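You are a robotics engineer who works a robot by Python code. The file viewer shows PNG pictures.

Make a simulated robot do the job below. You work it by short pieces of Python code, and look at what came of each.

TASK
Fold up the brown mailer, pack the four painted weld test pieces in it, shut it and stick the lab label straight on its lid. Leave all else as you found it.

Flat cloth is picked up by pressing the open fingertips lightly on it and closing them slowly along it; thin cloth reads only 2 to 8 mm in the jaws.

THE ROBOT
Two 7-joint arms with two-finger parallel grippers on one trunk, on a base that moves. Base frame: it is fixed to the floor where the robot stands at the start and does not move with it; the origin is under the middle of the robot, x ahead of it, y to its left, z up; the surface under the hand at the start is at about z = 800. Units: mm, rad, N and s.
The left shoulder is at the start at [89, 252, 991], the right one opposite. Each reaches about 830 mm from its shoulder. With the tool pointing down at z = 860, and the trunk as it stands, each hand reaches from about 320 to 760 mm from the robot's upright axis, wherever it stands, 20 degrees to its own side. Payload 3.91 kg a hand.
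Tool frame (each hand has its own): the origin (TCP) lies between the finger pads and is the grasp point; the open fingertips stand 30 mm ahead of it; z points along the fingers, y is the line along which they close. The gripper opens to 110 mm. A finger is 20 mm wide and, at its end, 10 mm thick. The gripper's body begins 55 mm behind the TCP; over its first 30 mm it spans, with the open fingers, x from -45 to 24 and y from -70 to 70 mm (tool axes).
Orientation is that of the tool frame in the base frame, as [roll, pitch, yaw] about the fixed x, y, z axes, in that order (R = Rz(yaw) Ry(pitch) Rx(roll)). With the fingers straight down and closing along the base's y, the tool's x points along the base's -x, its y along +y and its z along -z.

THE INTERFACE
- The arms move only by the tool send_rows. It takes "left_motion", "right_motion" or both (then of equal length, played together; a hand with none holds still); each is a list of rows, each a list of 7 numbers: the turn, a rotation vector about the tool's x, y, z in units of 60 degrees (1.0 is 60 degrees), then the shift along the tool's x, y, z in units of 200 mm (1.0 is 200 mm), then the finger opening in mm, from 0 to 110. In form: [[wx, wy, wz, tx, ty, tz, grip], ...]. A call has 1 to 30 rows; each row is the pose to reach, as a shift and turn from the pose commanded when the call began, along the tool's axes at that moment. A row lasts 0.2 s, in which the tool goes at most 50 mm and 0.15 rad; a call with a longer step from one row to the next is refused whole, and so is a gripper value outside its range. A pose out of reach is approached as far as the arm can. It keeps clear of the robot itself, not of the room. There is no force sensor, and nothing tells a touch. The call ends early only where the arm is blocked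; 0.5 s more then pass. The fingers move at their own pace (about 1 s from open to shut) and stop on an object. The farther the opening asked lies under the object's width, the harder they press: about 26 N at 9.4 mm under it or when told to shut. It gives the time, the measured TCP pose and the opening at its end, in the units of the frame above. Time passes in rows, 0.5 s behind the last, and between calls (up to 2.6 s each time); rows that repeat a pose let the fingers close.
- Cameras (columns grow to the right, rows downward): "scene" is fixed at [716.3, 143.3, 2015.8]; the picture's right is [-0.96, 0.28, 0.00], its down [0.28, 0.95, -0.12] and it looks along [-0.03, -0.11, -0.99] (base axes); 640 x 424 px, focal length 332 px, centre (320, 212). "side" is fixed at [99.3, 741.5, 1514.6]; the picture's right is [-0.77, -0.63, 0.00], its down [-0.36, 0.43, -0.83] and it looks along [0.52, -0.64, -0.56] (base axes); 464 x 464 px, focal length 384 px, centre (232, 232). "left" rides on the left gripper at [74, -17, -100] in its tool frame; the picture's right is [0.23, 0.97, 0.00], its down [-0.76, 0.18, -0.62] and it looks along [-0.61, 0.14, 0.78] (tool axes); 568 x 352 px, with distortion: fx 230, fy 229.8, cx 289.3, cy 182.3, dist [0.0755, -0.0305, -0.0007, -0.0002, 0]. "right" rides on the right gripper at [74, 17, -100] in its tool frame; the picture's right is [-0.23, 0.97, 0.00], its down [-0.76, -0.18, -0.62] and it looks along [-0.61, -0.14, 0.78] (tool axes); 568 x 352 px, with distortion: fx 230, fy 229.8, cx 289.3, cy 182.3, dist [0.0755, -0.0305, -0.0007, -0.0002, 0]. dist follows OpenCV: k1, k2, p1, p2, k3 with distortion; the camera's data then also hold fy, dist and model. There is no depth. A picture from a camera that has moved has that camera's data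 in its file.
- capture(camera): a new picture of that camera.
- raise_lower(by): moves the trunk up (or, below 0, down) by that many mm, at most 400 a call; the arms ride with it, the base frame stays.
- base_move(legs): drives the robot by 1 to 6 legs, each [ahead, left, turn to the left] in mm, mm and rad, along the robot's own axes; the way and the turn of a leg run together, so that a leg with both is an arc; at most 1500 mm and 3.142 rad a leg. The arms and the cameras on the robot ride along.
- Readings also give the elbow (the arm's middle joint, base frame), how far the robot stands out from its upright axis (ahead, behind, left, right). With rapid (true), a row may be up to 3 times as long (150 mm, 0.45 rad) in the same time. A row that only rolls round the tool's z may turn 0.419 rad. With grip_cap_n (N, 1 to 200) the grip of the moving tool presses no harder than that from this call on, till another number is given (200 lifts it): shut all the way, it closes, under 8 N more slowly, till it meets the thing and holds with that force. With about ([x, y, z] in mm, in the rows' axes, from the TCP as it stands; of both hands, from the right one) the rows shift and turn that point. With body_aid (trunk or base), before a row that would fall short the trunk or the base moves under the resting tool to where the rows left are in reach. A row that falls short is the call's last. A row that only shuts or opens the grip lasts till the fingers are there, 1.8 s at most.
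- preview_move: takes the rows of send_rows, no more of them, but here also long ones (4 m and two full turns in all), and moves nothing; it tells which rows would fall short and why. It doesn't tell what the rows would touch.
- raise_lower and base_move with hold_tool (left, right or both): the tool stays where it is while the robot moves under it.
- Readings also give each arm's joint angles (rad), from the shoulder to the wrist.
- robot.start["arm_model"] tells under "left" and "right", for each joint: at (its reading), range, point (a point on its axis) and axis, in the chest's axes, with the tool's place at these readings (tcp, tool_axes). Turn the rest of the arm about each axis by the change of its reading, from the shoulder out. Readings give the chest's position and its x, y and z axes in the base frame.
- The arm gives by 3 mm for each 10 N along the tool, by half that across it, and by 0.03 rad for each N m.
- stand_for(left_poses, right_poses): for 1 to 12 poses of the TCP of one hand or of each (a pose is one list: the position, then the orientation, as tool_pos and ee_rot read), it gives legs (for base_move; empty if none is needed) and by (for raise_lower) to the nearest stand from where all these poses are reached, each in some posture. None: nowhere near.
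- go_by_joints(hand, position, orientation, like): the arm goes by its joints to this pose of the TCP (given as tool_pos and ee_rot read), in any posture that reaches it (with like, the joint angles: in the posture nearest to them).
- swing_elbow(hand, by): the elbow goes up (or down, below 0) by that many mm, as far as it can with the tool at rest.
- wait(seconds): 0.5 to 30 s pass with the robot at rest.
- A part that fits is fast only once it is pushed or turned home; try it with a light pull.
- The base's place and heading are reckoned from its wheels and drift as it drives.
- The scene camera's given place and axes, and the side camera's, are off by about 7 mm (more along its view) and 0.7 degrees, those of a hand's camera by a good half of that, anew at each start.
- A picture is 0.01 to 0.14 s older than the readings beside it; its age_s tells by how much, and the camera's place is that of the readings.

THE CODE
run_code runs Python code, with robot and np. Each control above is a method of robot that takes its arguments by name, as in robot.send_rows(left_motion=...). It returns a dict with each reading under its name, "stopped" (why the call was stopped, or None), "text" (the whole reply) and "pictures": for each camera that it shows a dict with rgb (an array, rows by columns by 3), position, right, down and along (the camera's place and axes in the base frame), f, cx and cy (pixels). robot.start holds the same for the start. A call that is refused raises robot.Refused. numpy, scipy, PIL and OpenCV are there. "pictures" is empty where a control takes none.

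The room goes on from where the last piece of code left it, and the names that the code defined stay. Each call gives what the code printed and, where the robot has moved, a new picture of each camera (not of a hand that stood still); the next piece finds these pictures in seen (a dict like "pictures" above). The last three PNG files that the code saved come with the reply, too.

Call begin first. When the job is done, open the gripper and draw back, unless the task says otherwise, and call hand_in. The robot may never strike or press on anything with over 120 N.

Request:
begin()

```text
The code runs in /workdir/runs/start0.
time: 0.0
left_tool_pos: [425.3, 81.3, 1064.6]
left_ee_rot: [3.141, -0.002, -3.14]
left_finger_gap: 109.9
left_joint angles: [2.613, 0.41, -1.248, 1.742, 2.059, -1.951, 1.492]
left_elbow: [376.1, 358.2, 1124.3]
right_tool_pos: [363.4, -235.2, 1109.6]
right_ee_rot: [-3.141, -0.001, 3.14]
right_finger_gap: 110.0
right_joint angles: [2.918, 0.871, -1.407, 1.939, -0.82, 2.011, -1.857]
right_elbow: [264.8, -488.0, 1147.4]
trunk travel left (down, up): [-250.0, 264.0]
robot x, y, heading: [-3.2, -2.8, 0.001]
stands out: [475.0, 321.0, 428.0, 557.0]
chest position: [72.1, 0.1, 1003.0]
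chest axes: [[0.8068, 0.0, -0.5908], [0.0, 1.0, 0.0], [0.5908, 0.0, 0.8068]]
at 0 s; pictures: scene, right, left, side
```

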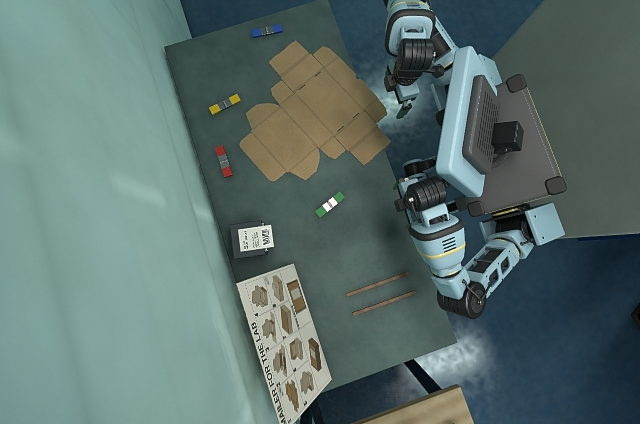

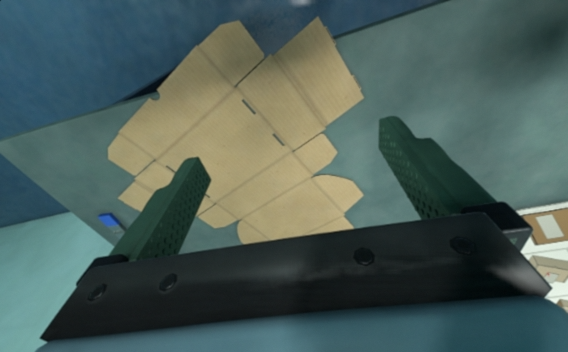

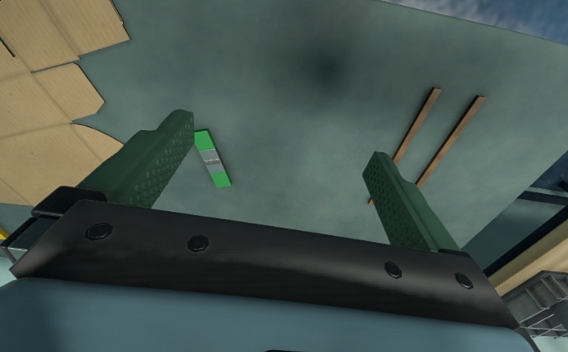

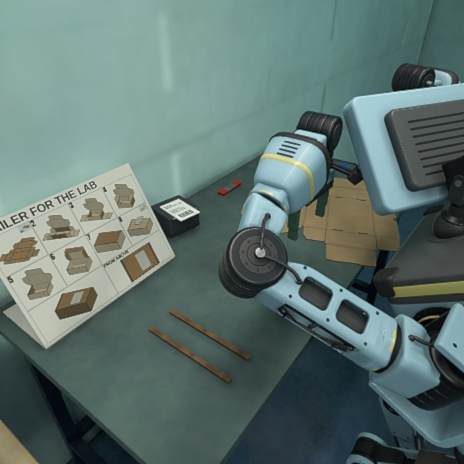

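```python
from PIL import Image
import cv2, json
s=robot.start
print(s.keys())
for k,v in s.items():
    if k not in('pictures','text'): print(k,v)
P=s['pictures']
for k,v in P.items():
    print(k,{a:(b if a!='rgb' else b.shape) for a,b in v.items()})
def up(img,box,sc,name):
    im=Image.fromarray(img).crop(box)
    im=im.resize((int(im.width*sc),int(im.height*sc)),Image.BICUBIC); im.save(name)
up(P['scene']['rgb'],(160,0,470,250),4,'a.png')
up(P['side']['rgb'],(0,150,220,370),5,'b.png')
up(P['scene']['rgb'],(200,200,440,424),5,'c.png')
```

```text
dict_keys(['stopped', 'text', 'time', 'left_tool_pos', 'left_ee_rot', 'left_finger_gap', 'left_joint angles', 'left_elbow', 'right_tool_pos', 'right_ee_rot', 'right_finger_gap', 'right_joint angles', 'right_elbow', 'trunk travel left (down, up)', 'robot x, y, heading', 'stands out', 'chest position', 'chest axes', 'pictures', 'arm_model'])
stopped None
time 0.0
left_tool_pos [425.3, 81.3, 1064.6]
left_ee_rot [3.141, -0.002, -3.14]
left_finger_gap 109.9
left_joint angles [2.613, 0.41, -1.248, 1.742, 2.059, -1.951, 1.492]
left_elbow [376.1, 358.2, 1124.3]
right_tool_pos [363.4, -235.2, 1109.6]
right_ee_rot [-3.141, -0.001, 3.14]
right_finger_gap 110.0
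right_joint angles [2.918, 0.871, -1.407, 1.939, -0.82, 2.011, -1.857]
right_elbow [264.8, -488.0, 1147.4]
trunk travel left (down, up) [-250.0, 264.0]
robot x, y, heading [-3.2, -2.8, 0.001]
stands out [475.0, 321.0, 428.0, 557.0]
chest position [72.1, 0.1, 1003.0]
chest axes [[0.8068, 0.0, -0.5908], [0.0, 1.0, 0.0], [0.5908, 0.0, 0.8068]]
arm_model {'left': {'at': [2.61346, 0.40963, -1.24878, 1.74184, 2.05914, -1.9518, 1.49278], 'range': [[-1.15192, 2.96706], [-0.40143, 2.56563], [-2.56563, 2.56563], [0.03491, 2.51327], [-2.86234, 2.86234], [-2.00713, 2.00713], [-3.00197, 3.00197]], 'point': [[20.0, 182.0, 0.0], [20.0, 252.0, 0.0], [66.2, 291.8, 79.1], [171.4, 358.4, 278.2], [168.8, 274.8, 337.9], [135.3, 81.6, 409.8], [167.8, 81.5, 365.4]], 'axis': [[0.0, -1.0, 0.0], [-0.8637, 0.0, 0.504], [-0.4623, -0.3983, -0.7923], [0.8828, -0.2904, -0.3692], [0.1605, 0.9252, -0.3439], [-0.804, -0.0796, -0.5893], [-0.5912, 0.0005, 0.8065]], 'slides': [False, False, False, False, False, False, False], 'tcp': [247.6, 81.5, 256.6], 'tool_axes': [[-0.8065, -0.0017, -0.5912], [-0.001, 1.0, -0.0014], [0.5912, -0.0005, -0.8065]]}, 'right': {'at': [2.91819, 0.8704, -1.40586, 1.93889, -0.821, 2.00992, -1.85738], 'range': [[-1.15192, 2.96706], [-0.40143, 2.56563], [-2.56563, 2.56563], [0.03491, 2.51327], [-2.86234, 2.86234], [-2.00713, 2.00713], [-3.00197, 3.00197]], 'point': [[20.0, -182.0, 0.0], [20.0, -252.0, 0.0], [34.3, -328.3, 62.7], [67.7, -487.4, 232.3], [67.4, -416.6, 306.8], [58.0, -235.2, 410.0], [90.5, -235.2, 365.6]], 'axis': [[0.0, -1.0, 0.0], [0.9751, 0.0, -0.2216], [0.1428, -0.7646, 0.6285], [-0.9897, -0.1058, 0.0962], [-0.0448, 0.8682, 0.4941], [-0.7739, 0.2826, -0.5668], [0.5909, -0.0001, -0.8068]], 'slides': [False, False, False, False, False, False, False], 'tcp': [170.3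, -235.2, 256.7], 'tool_axes': [[-0.8068, 0.0, -0.5909], [0.0001, 1.0, -0.0001], [0.5909, -0.0001, -0.8068]]}}
scene {'position': array([ 716.3,  143.3, 2015.8]), 'right': array([-0.9607,  0.2776,  0.    ]), 'down': array([ 0.2757,  0.9539, -0.1185]), 'along': array([-0.0329, -0.1138, -0.993 ]), 'f': 332.3, 'cx': 320.0, 'cy': 212.0, 'age_s': 0.113, 'rgb': (424, 640, 3)}
right {'position': array([ 288.3, -217.7, 1210.1]), 'right': array([ 2.264e-01,  9.740e-01, -8.000e-04]), 'down': array([ 0.7623, -0.1767,  0.6226]), 'along': array([ 0.6063, -0.1417, -0.7826]), 'f': 230.0, 'cx': 289.3, 'cy': 182.3, 'fy': 229.8, 'dist': array([ 0.0755, -0.0305, -0.0007, -0.0002,  0.    ]), 'model': 'radial', 'age_s': 0.123, 'rgb': (352, 568, 3)}
left {'position': array([ 350.7,   64.4, 1164.1]), 'right': array([-0.23  ,  0.9732, -0.0014]), 'down': array([0.7605, 0.1807, 0.6238]), 'along': array([ 0.6073,  0.1424, -0.7816]), 'f': 230.0, 'cx': 289.3, 'cy': 182.3, 'fy': 229.8, 'dist': array([ 0.0755, -0.0305, -0.0007, -0.0002,  0.    ]), 'model': 'radial', 'age_s': 0.111, 'rgb': (352, 568, 3)}
side {'position': array([  99.3,  741.5, 1514.6]), 'right': array([-0.7731, -0.6343,  0.    ]), 'down': array([-0.3562,  0.4342, -0.8274]), 'along': array([ 0.5248, -0.6396, -0.5616]), 'f': 383.7, 'cx': 232.0, 'cy': 232.0, 'age_s': 0.128, 'rgb': (464, 464, 3)}
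at 0 s; pictures: a.png, b.png, c.png
```

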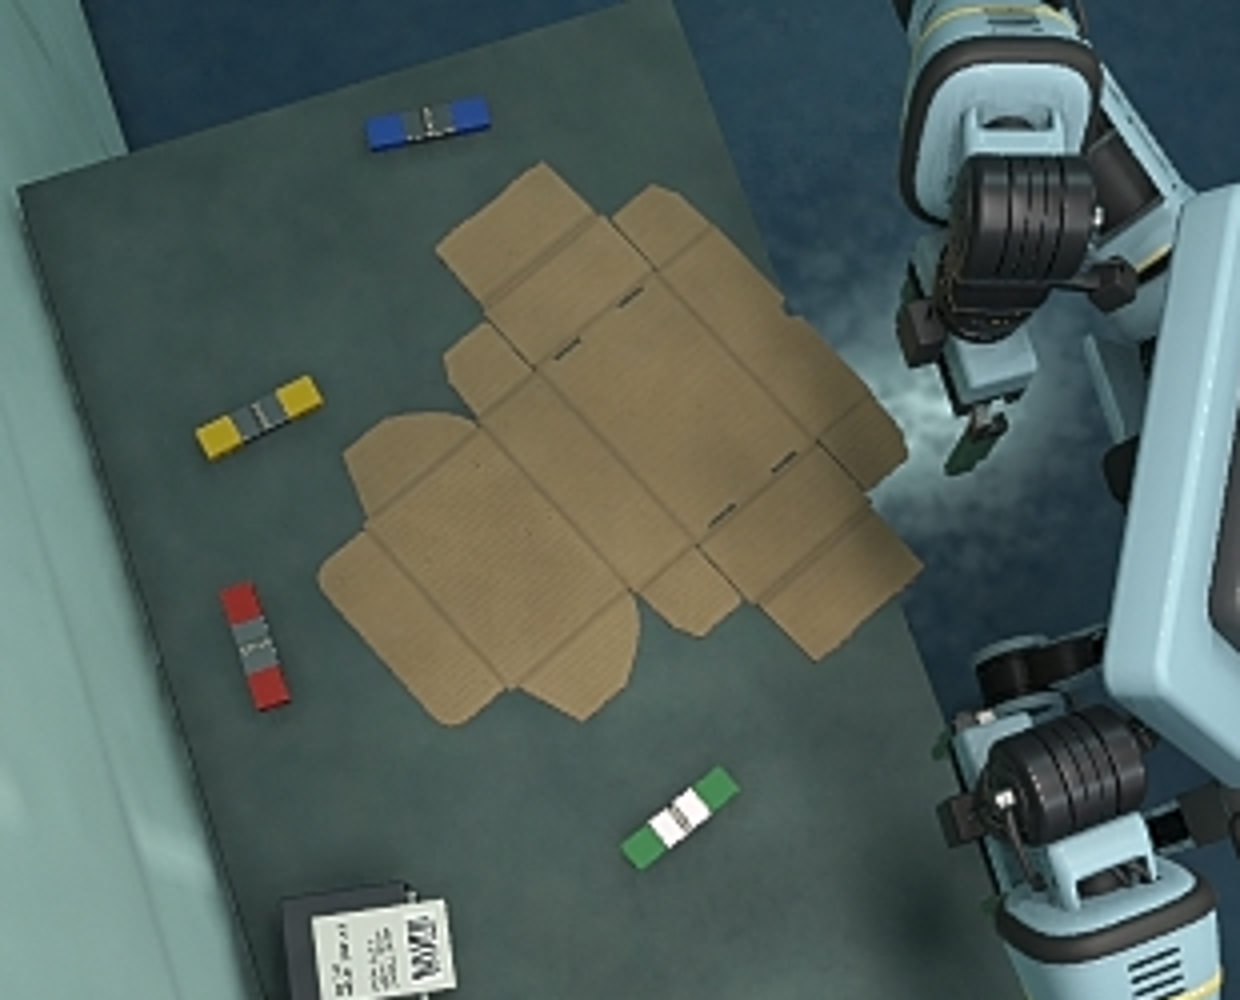

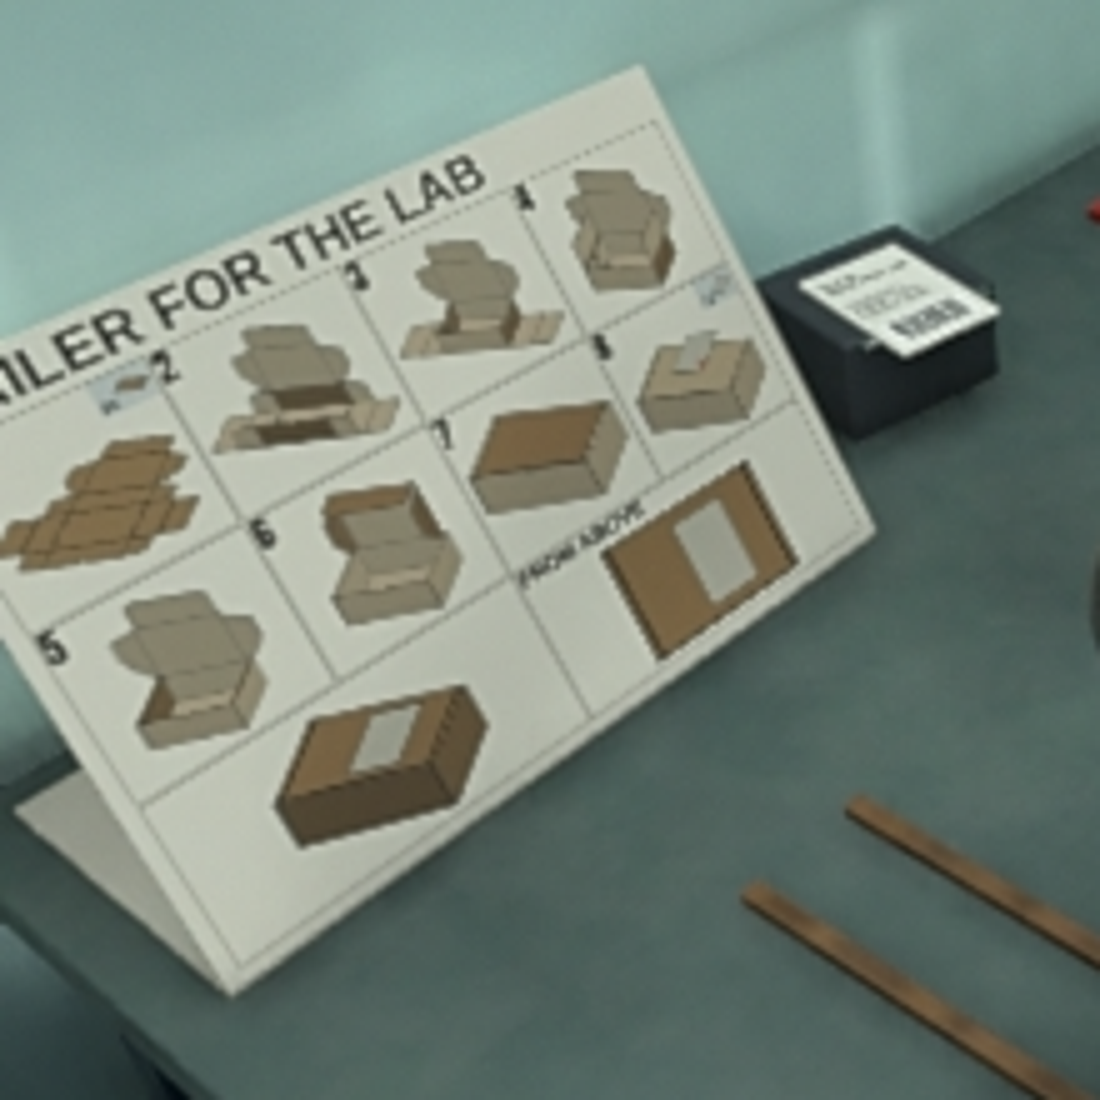

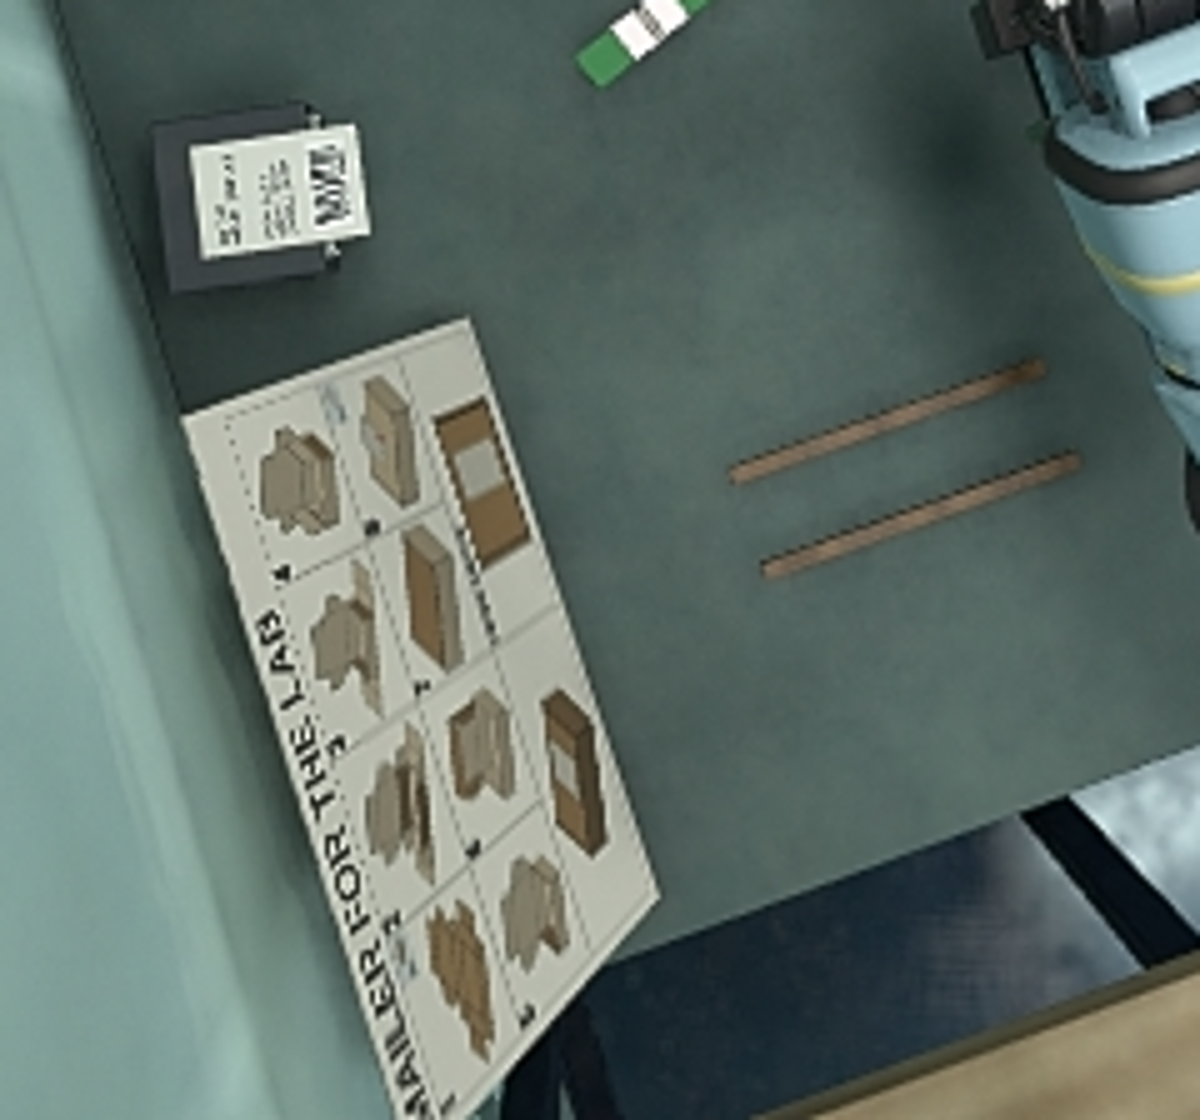

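```python
from scipy.spatial.transform import Rotation as Rot
from PIL import ImageDraw
np.set_printoptions(precision=3,suppress=True,linewidth=150)
def ray(c,u,v):
    if 'dist' in c and c.get('dist') is not None:
        K=np.array([[c['f'],0,c['cx']],[0,c.get('fy',c['f']),c['cy']],[0,0,1]],float)
        x,y=cv2.undistortPoints(np.array([[[u,v]]],float),K,np.array(c['dist'],float))[0,0]
    else:
        x=(u-c['cx'])/c['f']; y=(v-c['cy'])/c['f']
    d=x*np.array(c['right'])+y*np.array(c['down'])+np.array(c['along'])
    return np.array(c['position'],float),d/np.linalg.norm(d)
def onz(c,u,v,z=800):
    o,d=ray(c,u,v); return o+d*(z-o[2])/d[2]
def proj(c,pts):
    pts=np.asarray(pts,float); sh=pts.shape[:-1]
    q=pts.reshape(-1,3)-np.array(c['position'])
    Z=q@np.array(c['along']); Zs=np.where(Z>1,Z,1)
    x=q@np.array(c['right'])/Zs; y=q@np.array(c['down'])/Zs
    bad=Z<=1
    if 'dist' in c and c.get('dist') is not None:
        k1,k2,p1,p2,k3=c['dist']; r2=x*x+y*y; bad=bad|(r2>3.0)
        f=1+k1*r2+k2*r2*r2+k3*r2**3
        x,y=x*f+2*p1*x*y+p2*(r2+2*x*x), y*f+p1*(r2+2*y*y)+2*p2*x*y
    u=c['f']*x+c['cx']; v=c.get('fy',c['f'])*y+c['cy']
    u[bad]=-1e4; v[bad]=-1e4
    return np.stack([u,v],-1).reshape(*sh,2)
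def ortho(c,x0,x1,y0,y1,z=800,sc=1.0,name=None,grid=50):
    # picture up = +x, left = +y
    xs=np.arange(x1,x0,-1/sc); ys=np.arange(y1,y0,-1/sc)
    X,Y=np.meshgrid(xs,ys,indexing='ij')
    uv=proj(c,np.stack([X,Y,np.full_like(X,z)],-1)).astype(np.float32)
    im=cv2.remap(c['rgb'],uv[...,0],uv[...,1],cv2.INTER_CUBIC)
    im=Image.fromarray(im)
    if grid:
        d=ImageDraw.Draw(im,'RGBA')
        for x in range(int(np.ceil(x0/grid))*grid,int(x1),grid):
            d.line([(0,(x1-x)*sc),(im.width,(x1-x)*sc)],fill=(255,255,255,50)); d.text((2,(x1-x)*sc),str(x),fill=(255,255,0))
        for y in range(int(np.ceil(y0/grid))*grid,int(y1),grid):
            d.line([((y1-y)*sc,0),((y1-y)*sc,im.height)],fill=(255,255,255,50)); d.text(((y1-y)*sc+2,2),str(y),fill=(255,255,0))
    if name: im.save(name)
    return im
ortho(P['scene'],250,1200,-750,800,sc=1,name='a.png',grid=100)
ortho(P['right'],300,950,-650,100,sc=1.6,name='b.png')
```

```text
at 0 s; pictures: a.png, b.png
```

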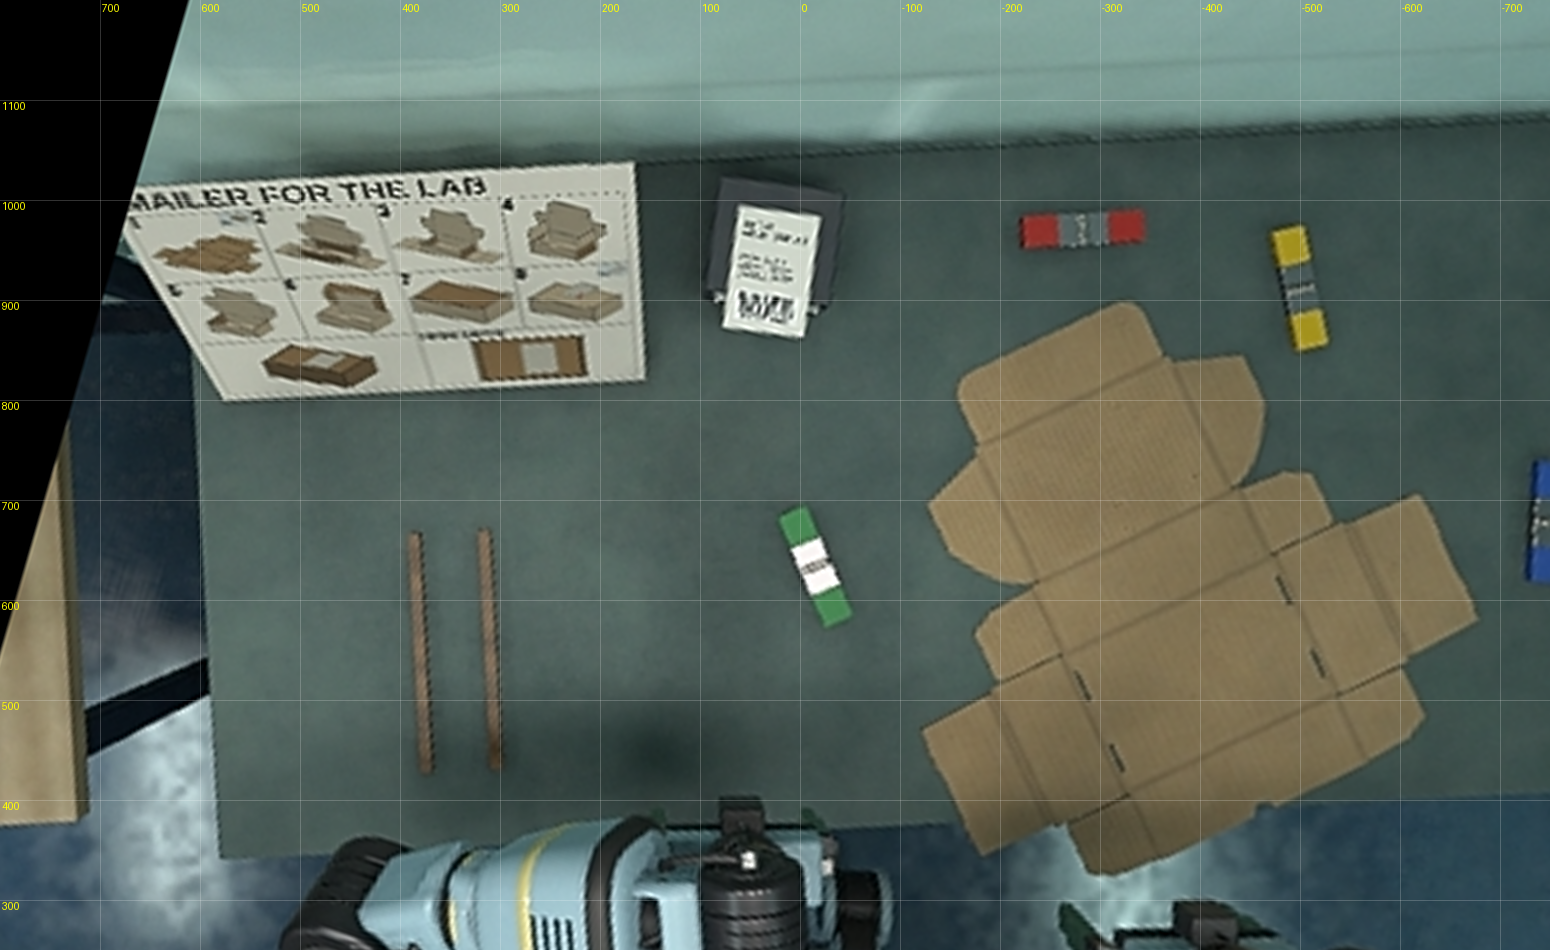

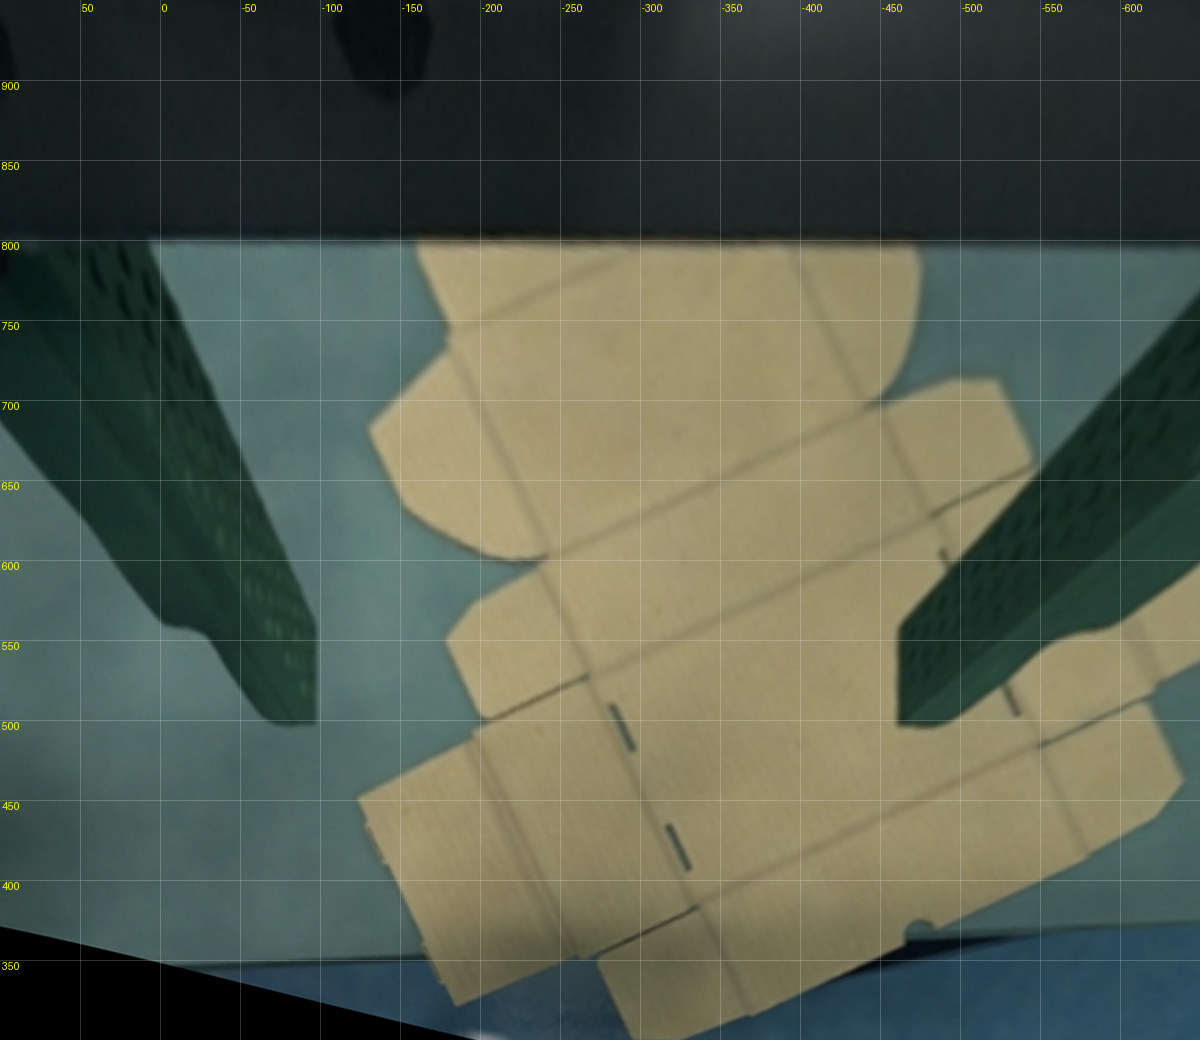

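```python
def Rof(e): return Rot.from_euler('xyz',e).as_matrix()
def eul(R): return Rot.from_matrix(R).as_euler('xyz')
def rot(axis,deg):
    a=np.array({'x':[1,0,0],'y':[0,1,0],'z':[0,0,1]}[axis] if isinstance(axis,str) else axis,float)
    return Rot.from_rotvec(a/np.linalg.norm(a)*np.radians(deg)).as_matrix()
DOWN=np.diag([-1.,1,-1])
last=dict(robot.start)
cmd={h:[np.array(last[h+'_tool_pos'],float),Rof(last[h+'_ee_rot']),110.] for h in('left','right')}
def meas(h): return np.array(last[h+'_tool_pos'],float),Rof(last[h+'_ee_rot'])
def sync(h=None):
    for k in([h] if h else['left','right']):
        p,R=meas(k); cmd[k][0]=p; cmd[k][1]=R
def upd(r):
    last.update({k:v for k,v in r.items() if k!='pictures'}); return r
def interp(a,b,n):
    rv=Rot.from_matrix(a[1].T@b[1]).as_rotvec()
    return [[a[0]+(b[0]-a[0])*t,a[1]@Rot.from_rotvec(rv*t).as_matrix(),b[2]] for t in np.arange(1,n+1)/n]
def nsteps(a,b,v,w):
    return max(1,int(np.ceil(np.linalg.norm(b[0]-a[0])/v-1e-6)),int(np.ceil(Rot.from_matrix(a[1].T@b[1]).magnitude()/w-1e-6)))
def torows(base,poses):
    return [[*(Rot.from_matrix(base[1].T@R).as_rotvec()/(np.pi/3)).tolist(),*(base[1].T@(p-base[0])/200).tolist(),float(g)] for p,R,g in poses]
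def fill(prev,w):
    w=list(w)+[None]*(3-len(w))
    return [prev[0].copy() if w[0] is None else np.array(w[0],float),prev[1].copy() if w[1] is None else np.array(w[1],float),prev[2] if w[2] is None else float(w[2])]
def plan(L=None,Rr=None,v=35,w=0.12):
    ws={h:x for h,x in(('left',L),('right',Rr)) if x is not None}
    out={h:[] for h in ws}; cur={h:cmd[h] for h in ws}
    for i in range(len(next(iter(ws.values())))):
        nx={h:fill(cur[h],ws[h][i]) for h in ws}
        n=max(nsteps(cur[h],nx[h],v,w) for h in ws)
        for h in ws: out[h]+=interp(cur[h],nx[h],n)
        cur=nx
    return out
def status():
    for h in('left','right'):
        p,R=meas(h)
        print(f" {h}: p={p} err={p-cmd[h][0]} rerr={np.degrees(Rot.from_matrix(R@cmd[h][1].T).as_rotvec()).round(1)} gap={last[h+'_finger_gap']} q={last[h+'_joint angles']} el={last[h+'_elbow']}")
def run(out,quiet=False,**kw):
    N=len(next(iter(out.values()))); i=0; r=None
    while i<N:
        a={h+'_motion':torows(cmd[h],out[h][i:i+30]) for h in out}
        r=upd(robot.send_rows(**a,**kw))
        for h in out: cmd[h]=[x.copy() if hasattr(x,'copy') else x for x in out[h][min(N,i+30)-1]]
        if r['stopped']:
            print('STOPPED',r['stopped']); print(r['text'][:600])
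            for h in out: sync(h)
            break
        i+=30
    if not quiet: status()
    return r
def mv(L=None,R=None,v=35,w=0.12,quiet=False,**kw): return run(plan(L,R,v,w),quiet,**kw)
def go(h,*ws,**kw): return mv(L=list(ws),**kw) if h=='left' else mv(R=list(ws),**kw)
def prev(h,*ws):
    cur=cmd[h]; ps=[]
    for w_ in ws: cur=fill(cur,w_); ps.append(cur)
    r=robot.preview_move(**{h+'_motion':torows(cmd[h],ps)}); print(r['text']); return r
def cap(c):
    r=robot.capture(camera=c); return r['pictures'][c]
def show(c,name,sc=2,box=None):
    up(c['rgb'],box or (0,0,c['rgb'].shape[1],c['rgb'].shape[0]),sc,name)
Rv=rot('z',15)@rot('y',-20)@DOWN
prev('left',([560,250,1080],Rv),([640,340,1020],Rv))
```

```text
every row is in reach
at 0 s; pictures: scene, side
```

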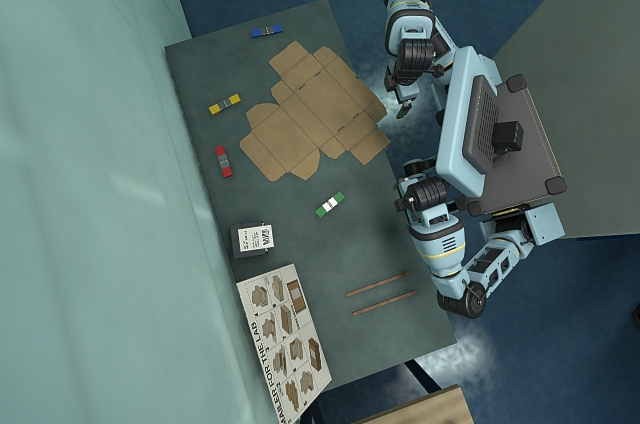

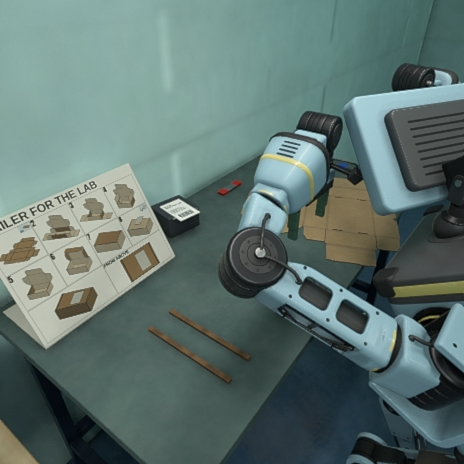

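```python
Rv=rot('y',-42)@DOWN
prev('left',([560,250,1080],rot('y',-20)@DOWN),([720,380,1030],Rv))
r=go('left',([560,250,1080],rot('y',-20)@DOWN),([720,380,1030],Rv))
c=cap('left'); Image.fromarray(c['rgb'][::-1,::-1]).resize((1704,1056),Image.BICUBIC).save('a.png')
```

```text
every row is in reach
 left: p=[ 719.   378.6 1029.3] err=[-1.  -1.4 -0.7] rerr=[ 0.  -0.1 -0.3] gap=109.9 q=[2.403, 0.84, -1.323, 1.29, 1.278, -1.321, 0.438] el=[327.6, 481.4, 1046.6]
 right: p=[ 363.4 -235.2 1109.7] err=[0.  0.  0.1] rerr=[0. 0. 0.] gap=110.0 q=[2.92, 0.869, -1.405, 1.937, -0.82, 2.012, -1.857] el=[264.8, -488.0, 1147.4]
at 3 s; pictures: scene, left, side, a.png
```

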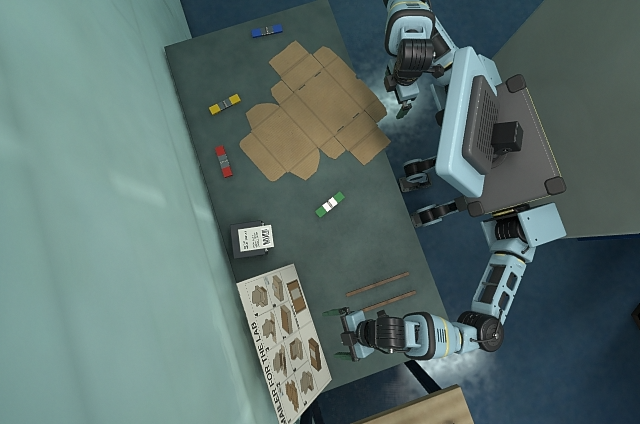

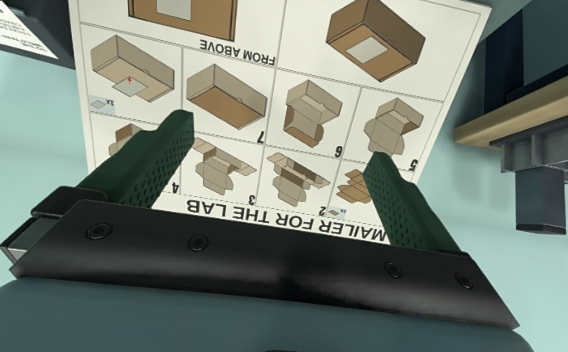

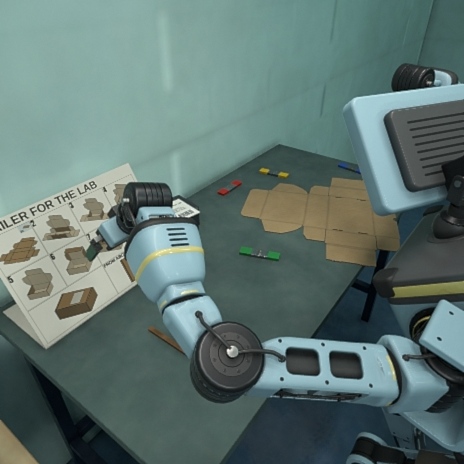

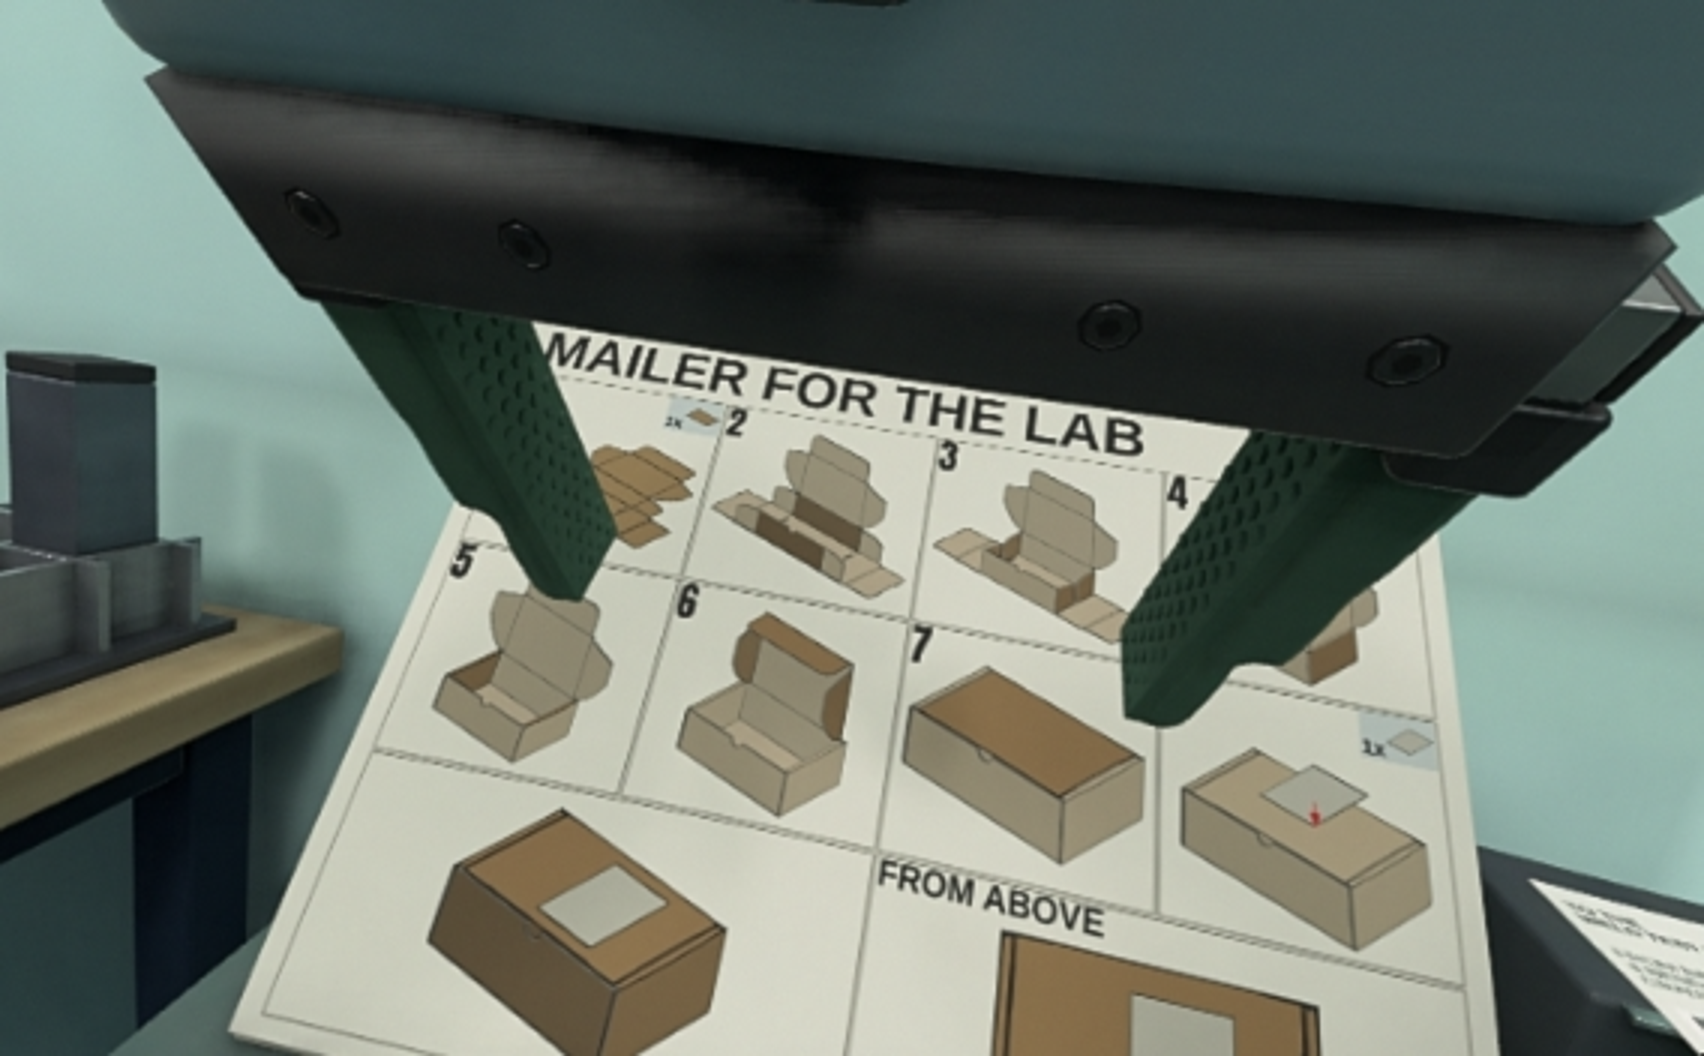

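```python
r=go('left',([720,270,950],rot('y',-42)@DOWN))
c1=cap('left'); Image.fromarray(c1['rgb'][::-1,::-1]).resize((1704,1056),Image.BICUBIC).save('a.png')
r=go('left',([740,270,1050],rot('y',-50)@DOWN))
c2=cap('left'); Image.fromarray(c2['rgb'][::-1,::-1]).resize((1704,1056),Image.BICUBIC).save('b.png')
```

```text
left: p=[719.5 271.6 950. ] err=[-0.5  1.6  0. ] rerr=[ 0.2 -0.2 -0. ] gap=109.9 q=[2.274, 0.738, -1.393, 1.487, 1.101, -1.262, 0.777] el=[356.4, 453.4, 1020.4]
 right: p=[ 363.6 -235.2 1109.4] err=[ 0.2  0.  -0.2] rerr=[0. 0. 0.] gap=110.0 q=[2.913, 0.874, -1.414, 1.948, -0.826, 2.0, -1.861] el=[264.7, -487.2, 1153.5]
 left: p=[ 738.2  270.1 1049.4] err=[-1.8  0.1 -0.6] rerr=[-0.  -0.  -0.3] gap=109.9 q=[2.412, 0.675, -1.356, 1.363, 1.11, -1.264, 0.7] el=[357.9, 435.4, 1055.9]
 right: p=[ 363.2 -235.1 1109.7] err=[-0.2  0.1  0.1] rerr=[0. 0. 0.] gap=110.0 q=[2.913, 0.873, -1.405, 1.944, -0.824, 2.007, -1.857] el=[264.8, -488.6, 1149.2]
at 6 s; pictures: scene, left, side, a.png, b.png
```

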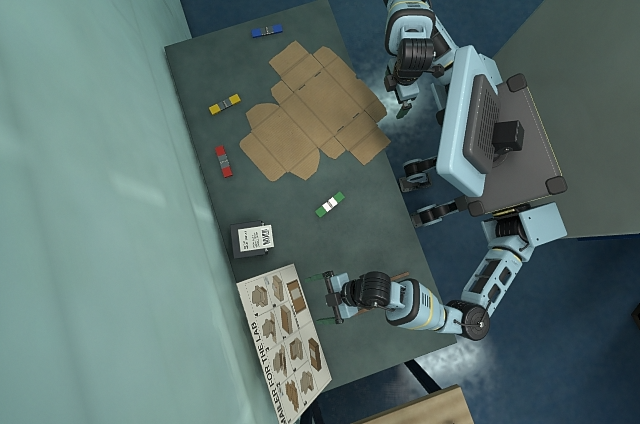

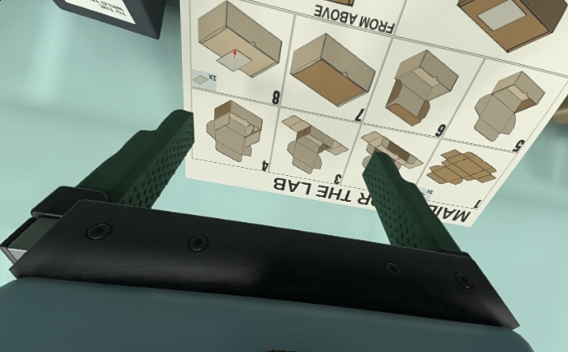

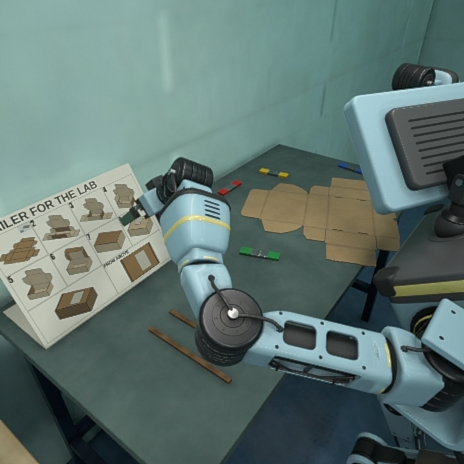

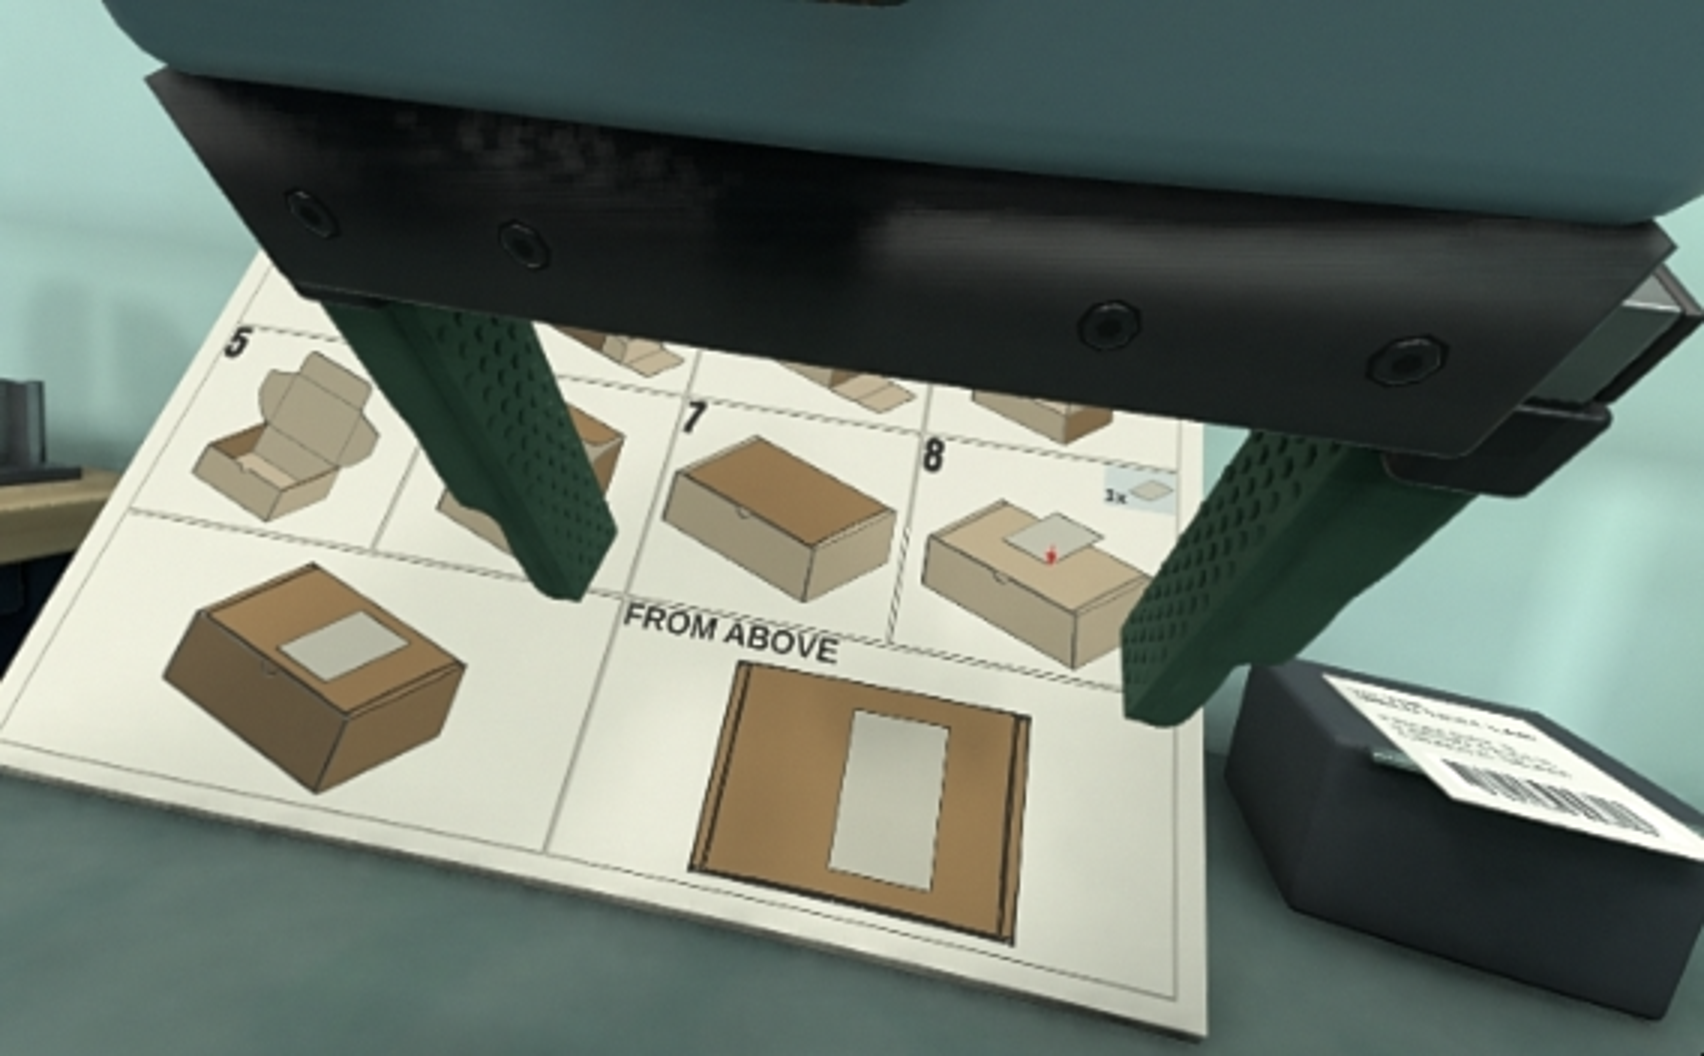

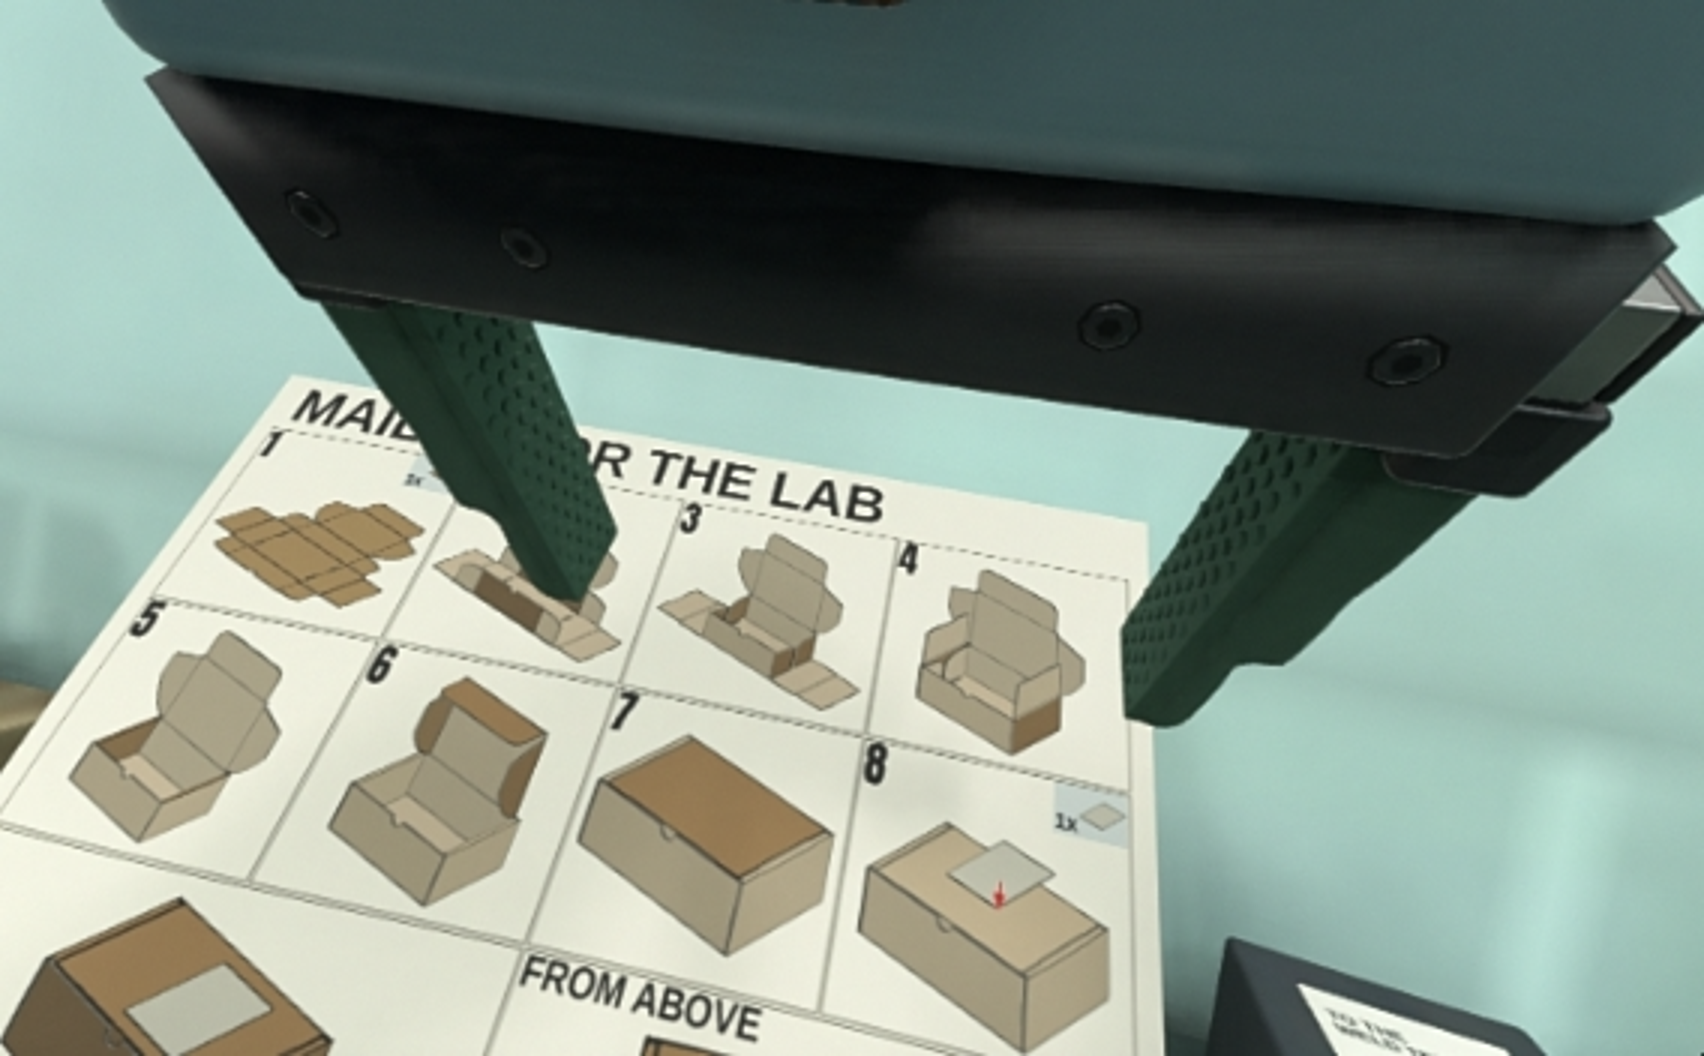

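```python
boardpics=[c,c1,c2]
go('left',([600,250,1080],rot('y',-20)@DOWN),([430,200,1080],DOWN))
r=upd(robot.base_move(legs=[[-40,-390,0.0]])); print(r['text']); sync()
```

```text
left: p=[ 430.5  201.1 1077.9] err=[ 0.5  1.1 -2.1] rerr=[ 0.2 -0.3 -0.1] gap=109.9 q=[2.69, 0.73, -1.307, 1.82, 2.108, -2.012, 1.262] el=[321.2, 453.6, 1120.7]
 right: p=[ 363.3 -235.3 1109.8] err=[-0.1 -0.1  0.2] rerr=[0. 0. 0.] gap=110.0 q=[2.918, 0.869, -1.403, 1.937, -0.82, 2.012, -1.857] el=[265.3, -486.5, 1150.1]
time: 12.4
left_tool_pos: [390.7, -185.3, 1077.5]
left_ee_rot: [-3.139, 0.0, 3.14]
left_finger_gap: 109.9
left_joint angles: [2.686, 0.728, -1.307, 1.815, 2.112, -2.012, 1.258]
left_elbow: [281.2, 65.5, 1122.2]
right_tool_pos: [324.8, -620.5, 1109.2]
right_ee_rot: [-3.141, -0.001, -3.141]
right_finger_gap: 110.0
right_joint angles: [2.918, 0.869, -1.403, 1.937, -0.82, 2.012, -1.857]
right_elbow: [227.6, -873.3, 1147.7]
trunk travel left (down, up): [-249.0, 265.0]
robot x, y, heading: [-39.4, -388.2, 0.0]
stands out: [477.0, 321.0, 525.0, 556.0]
chest position: [34.7, -388.2, 1002.9]
chest axes: [[0.8063, 0.0004, -0.5914], [-0.0009, 1.0, -0.0005], [0.5914, 0.0009, 0.8063]]
at 12 s; pictures: scene, right, left, side
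```

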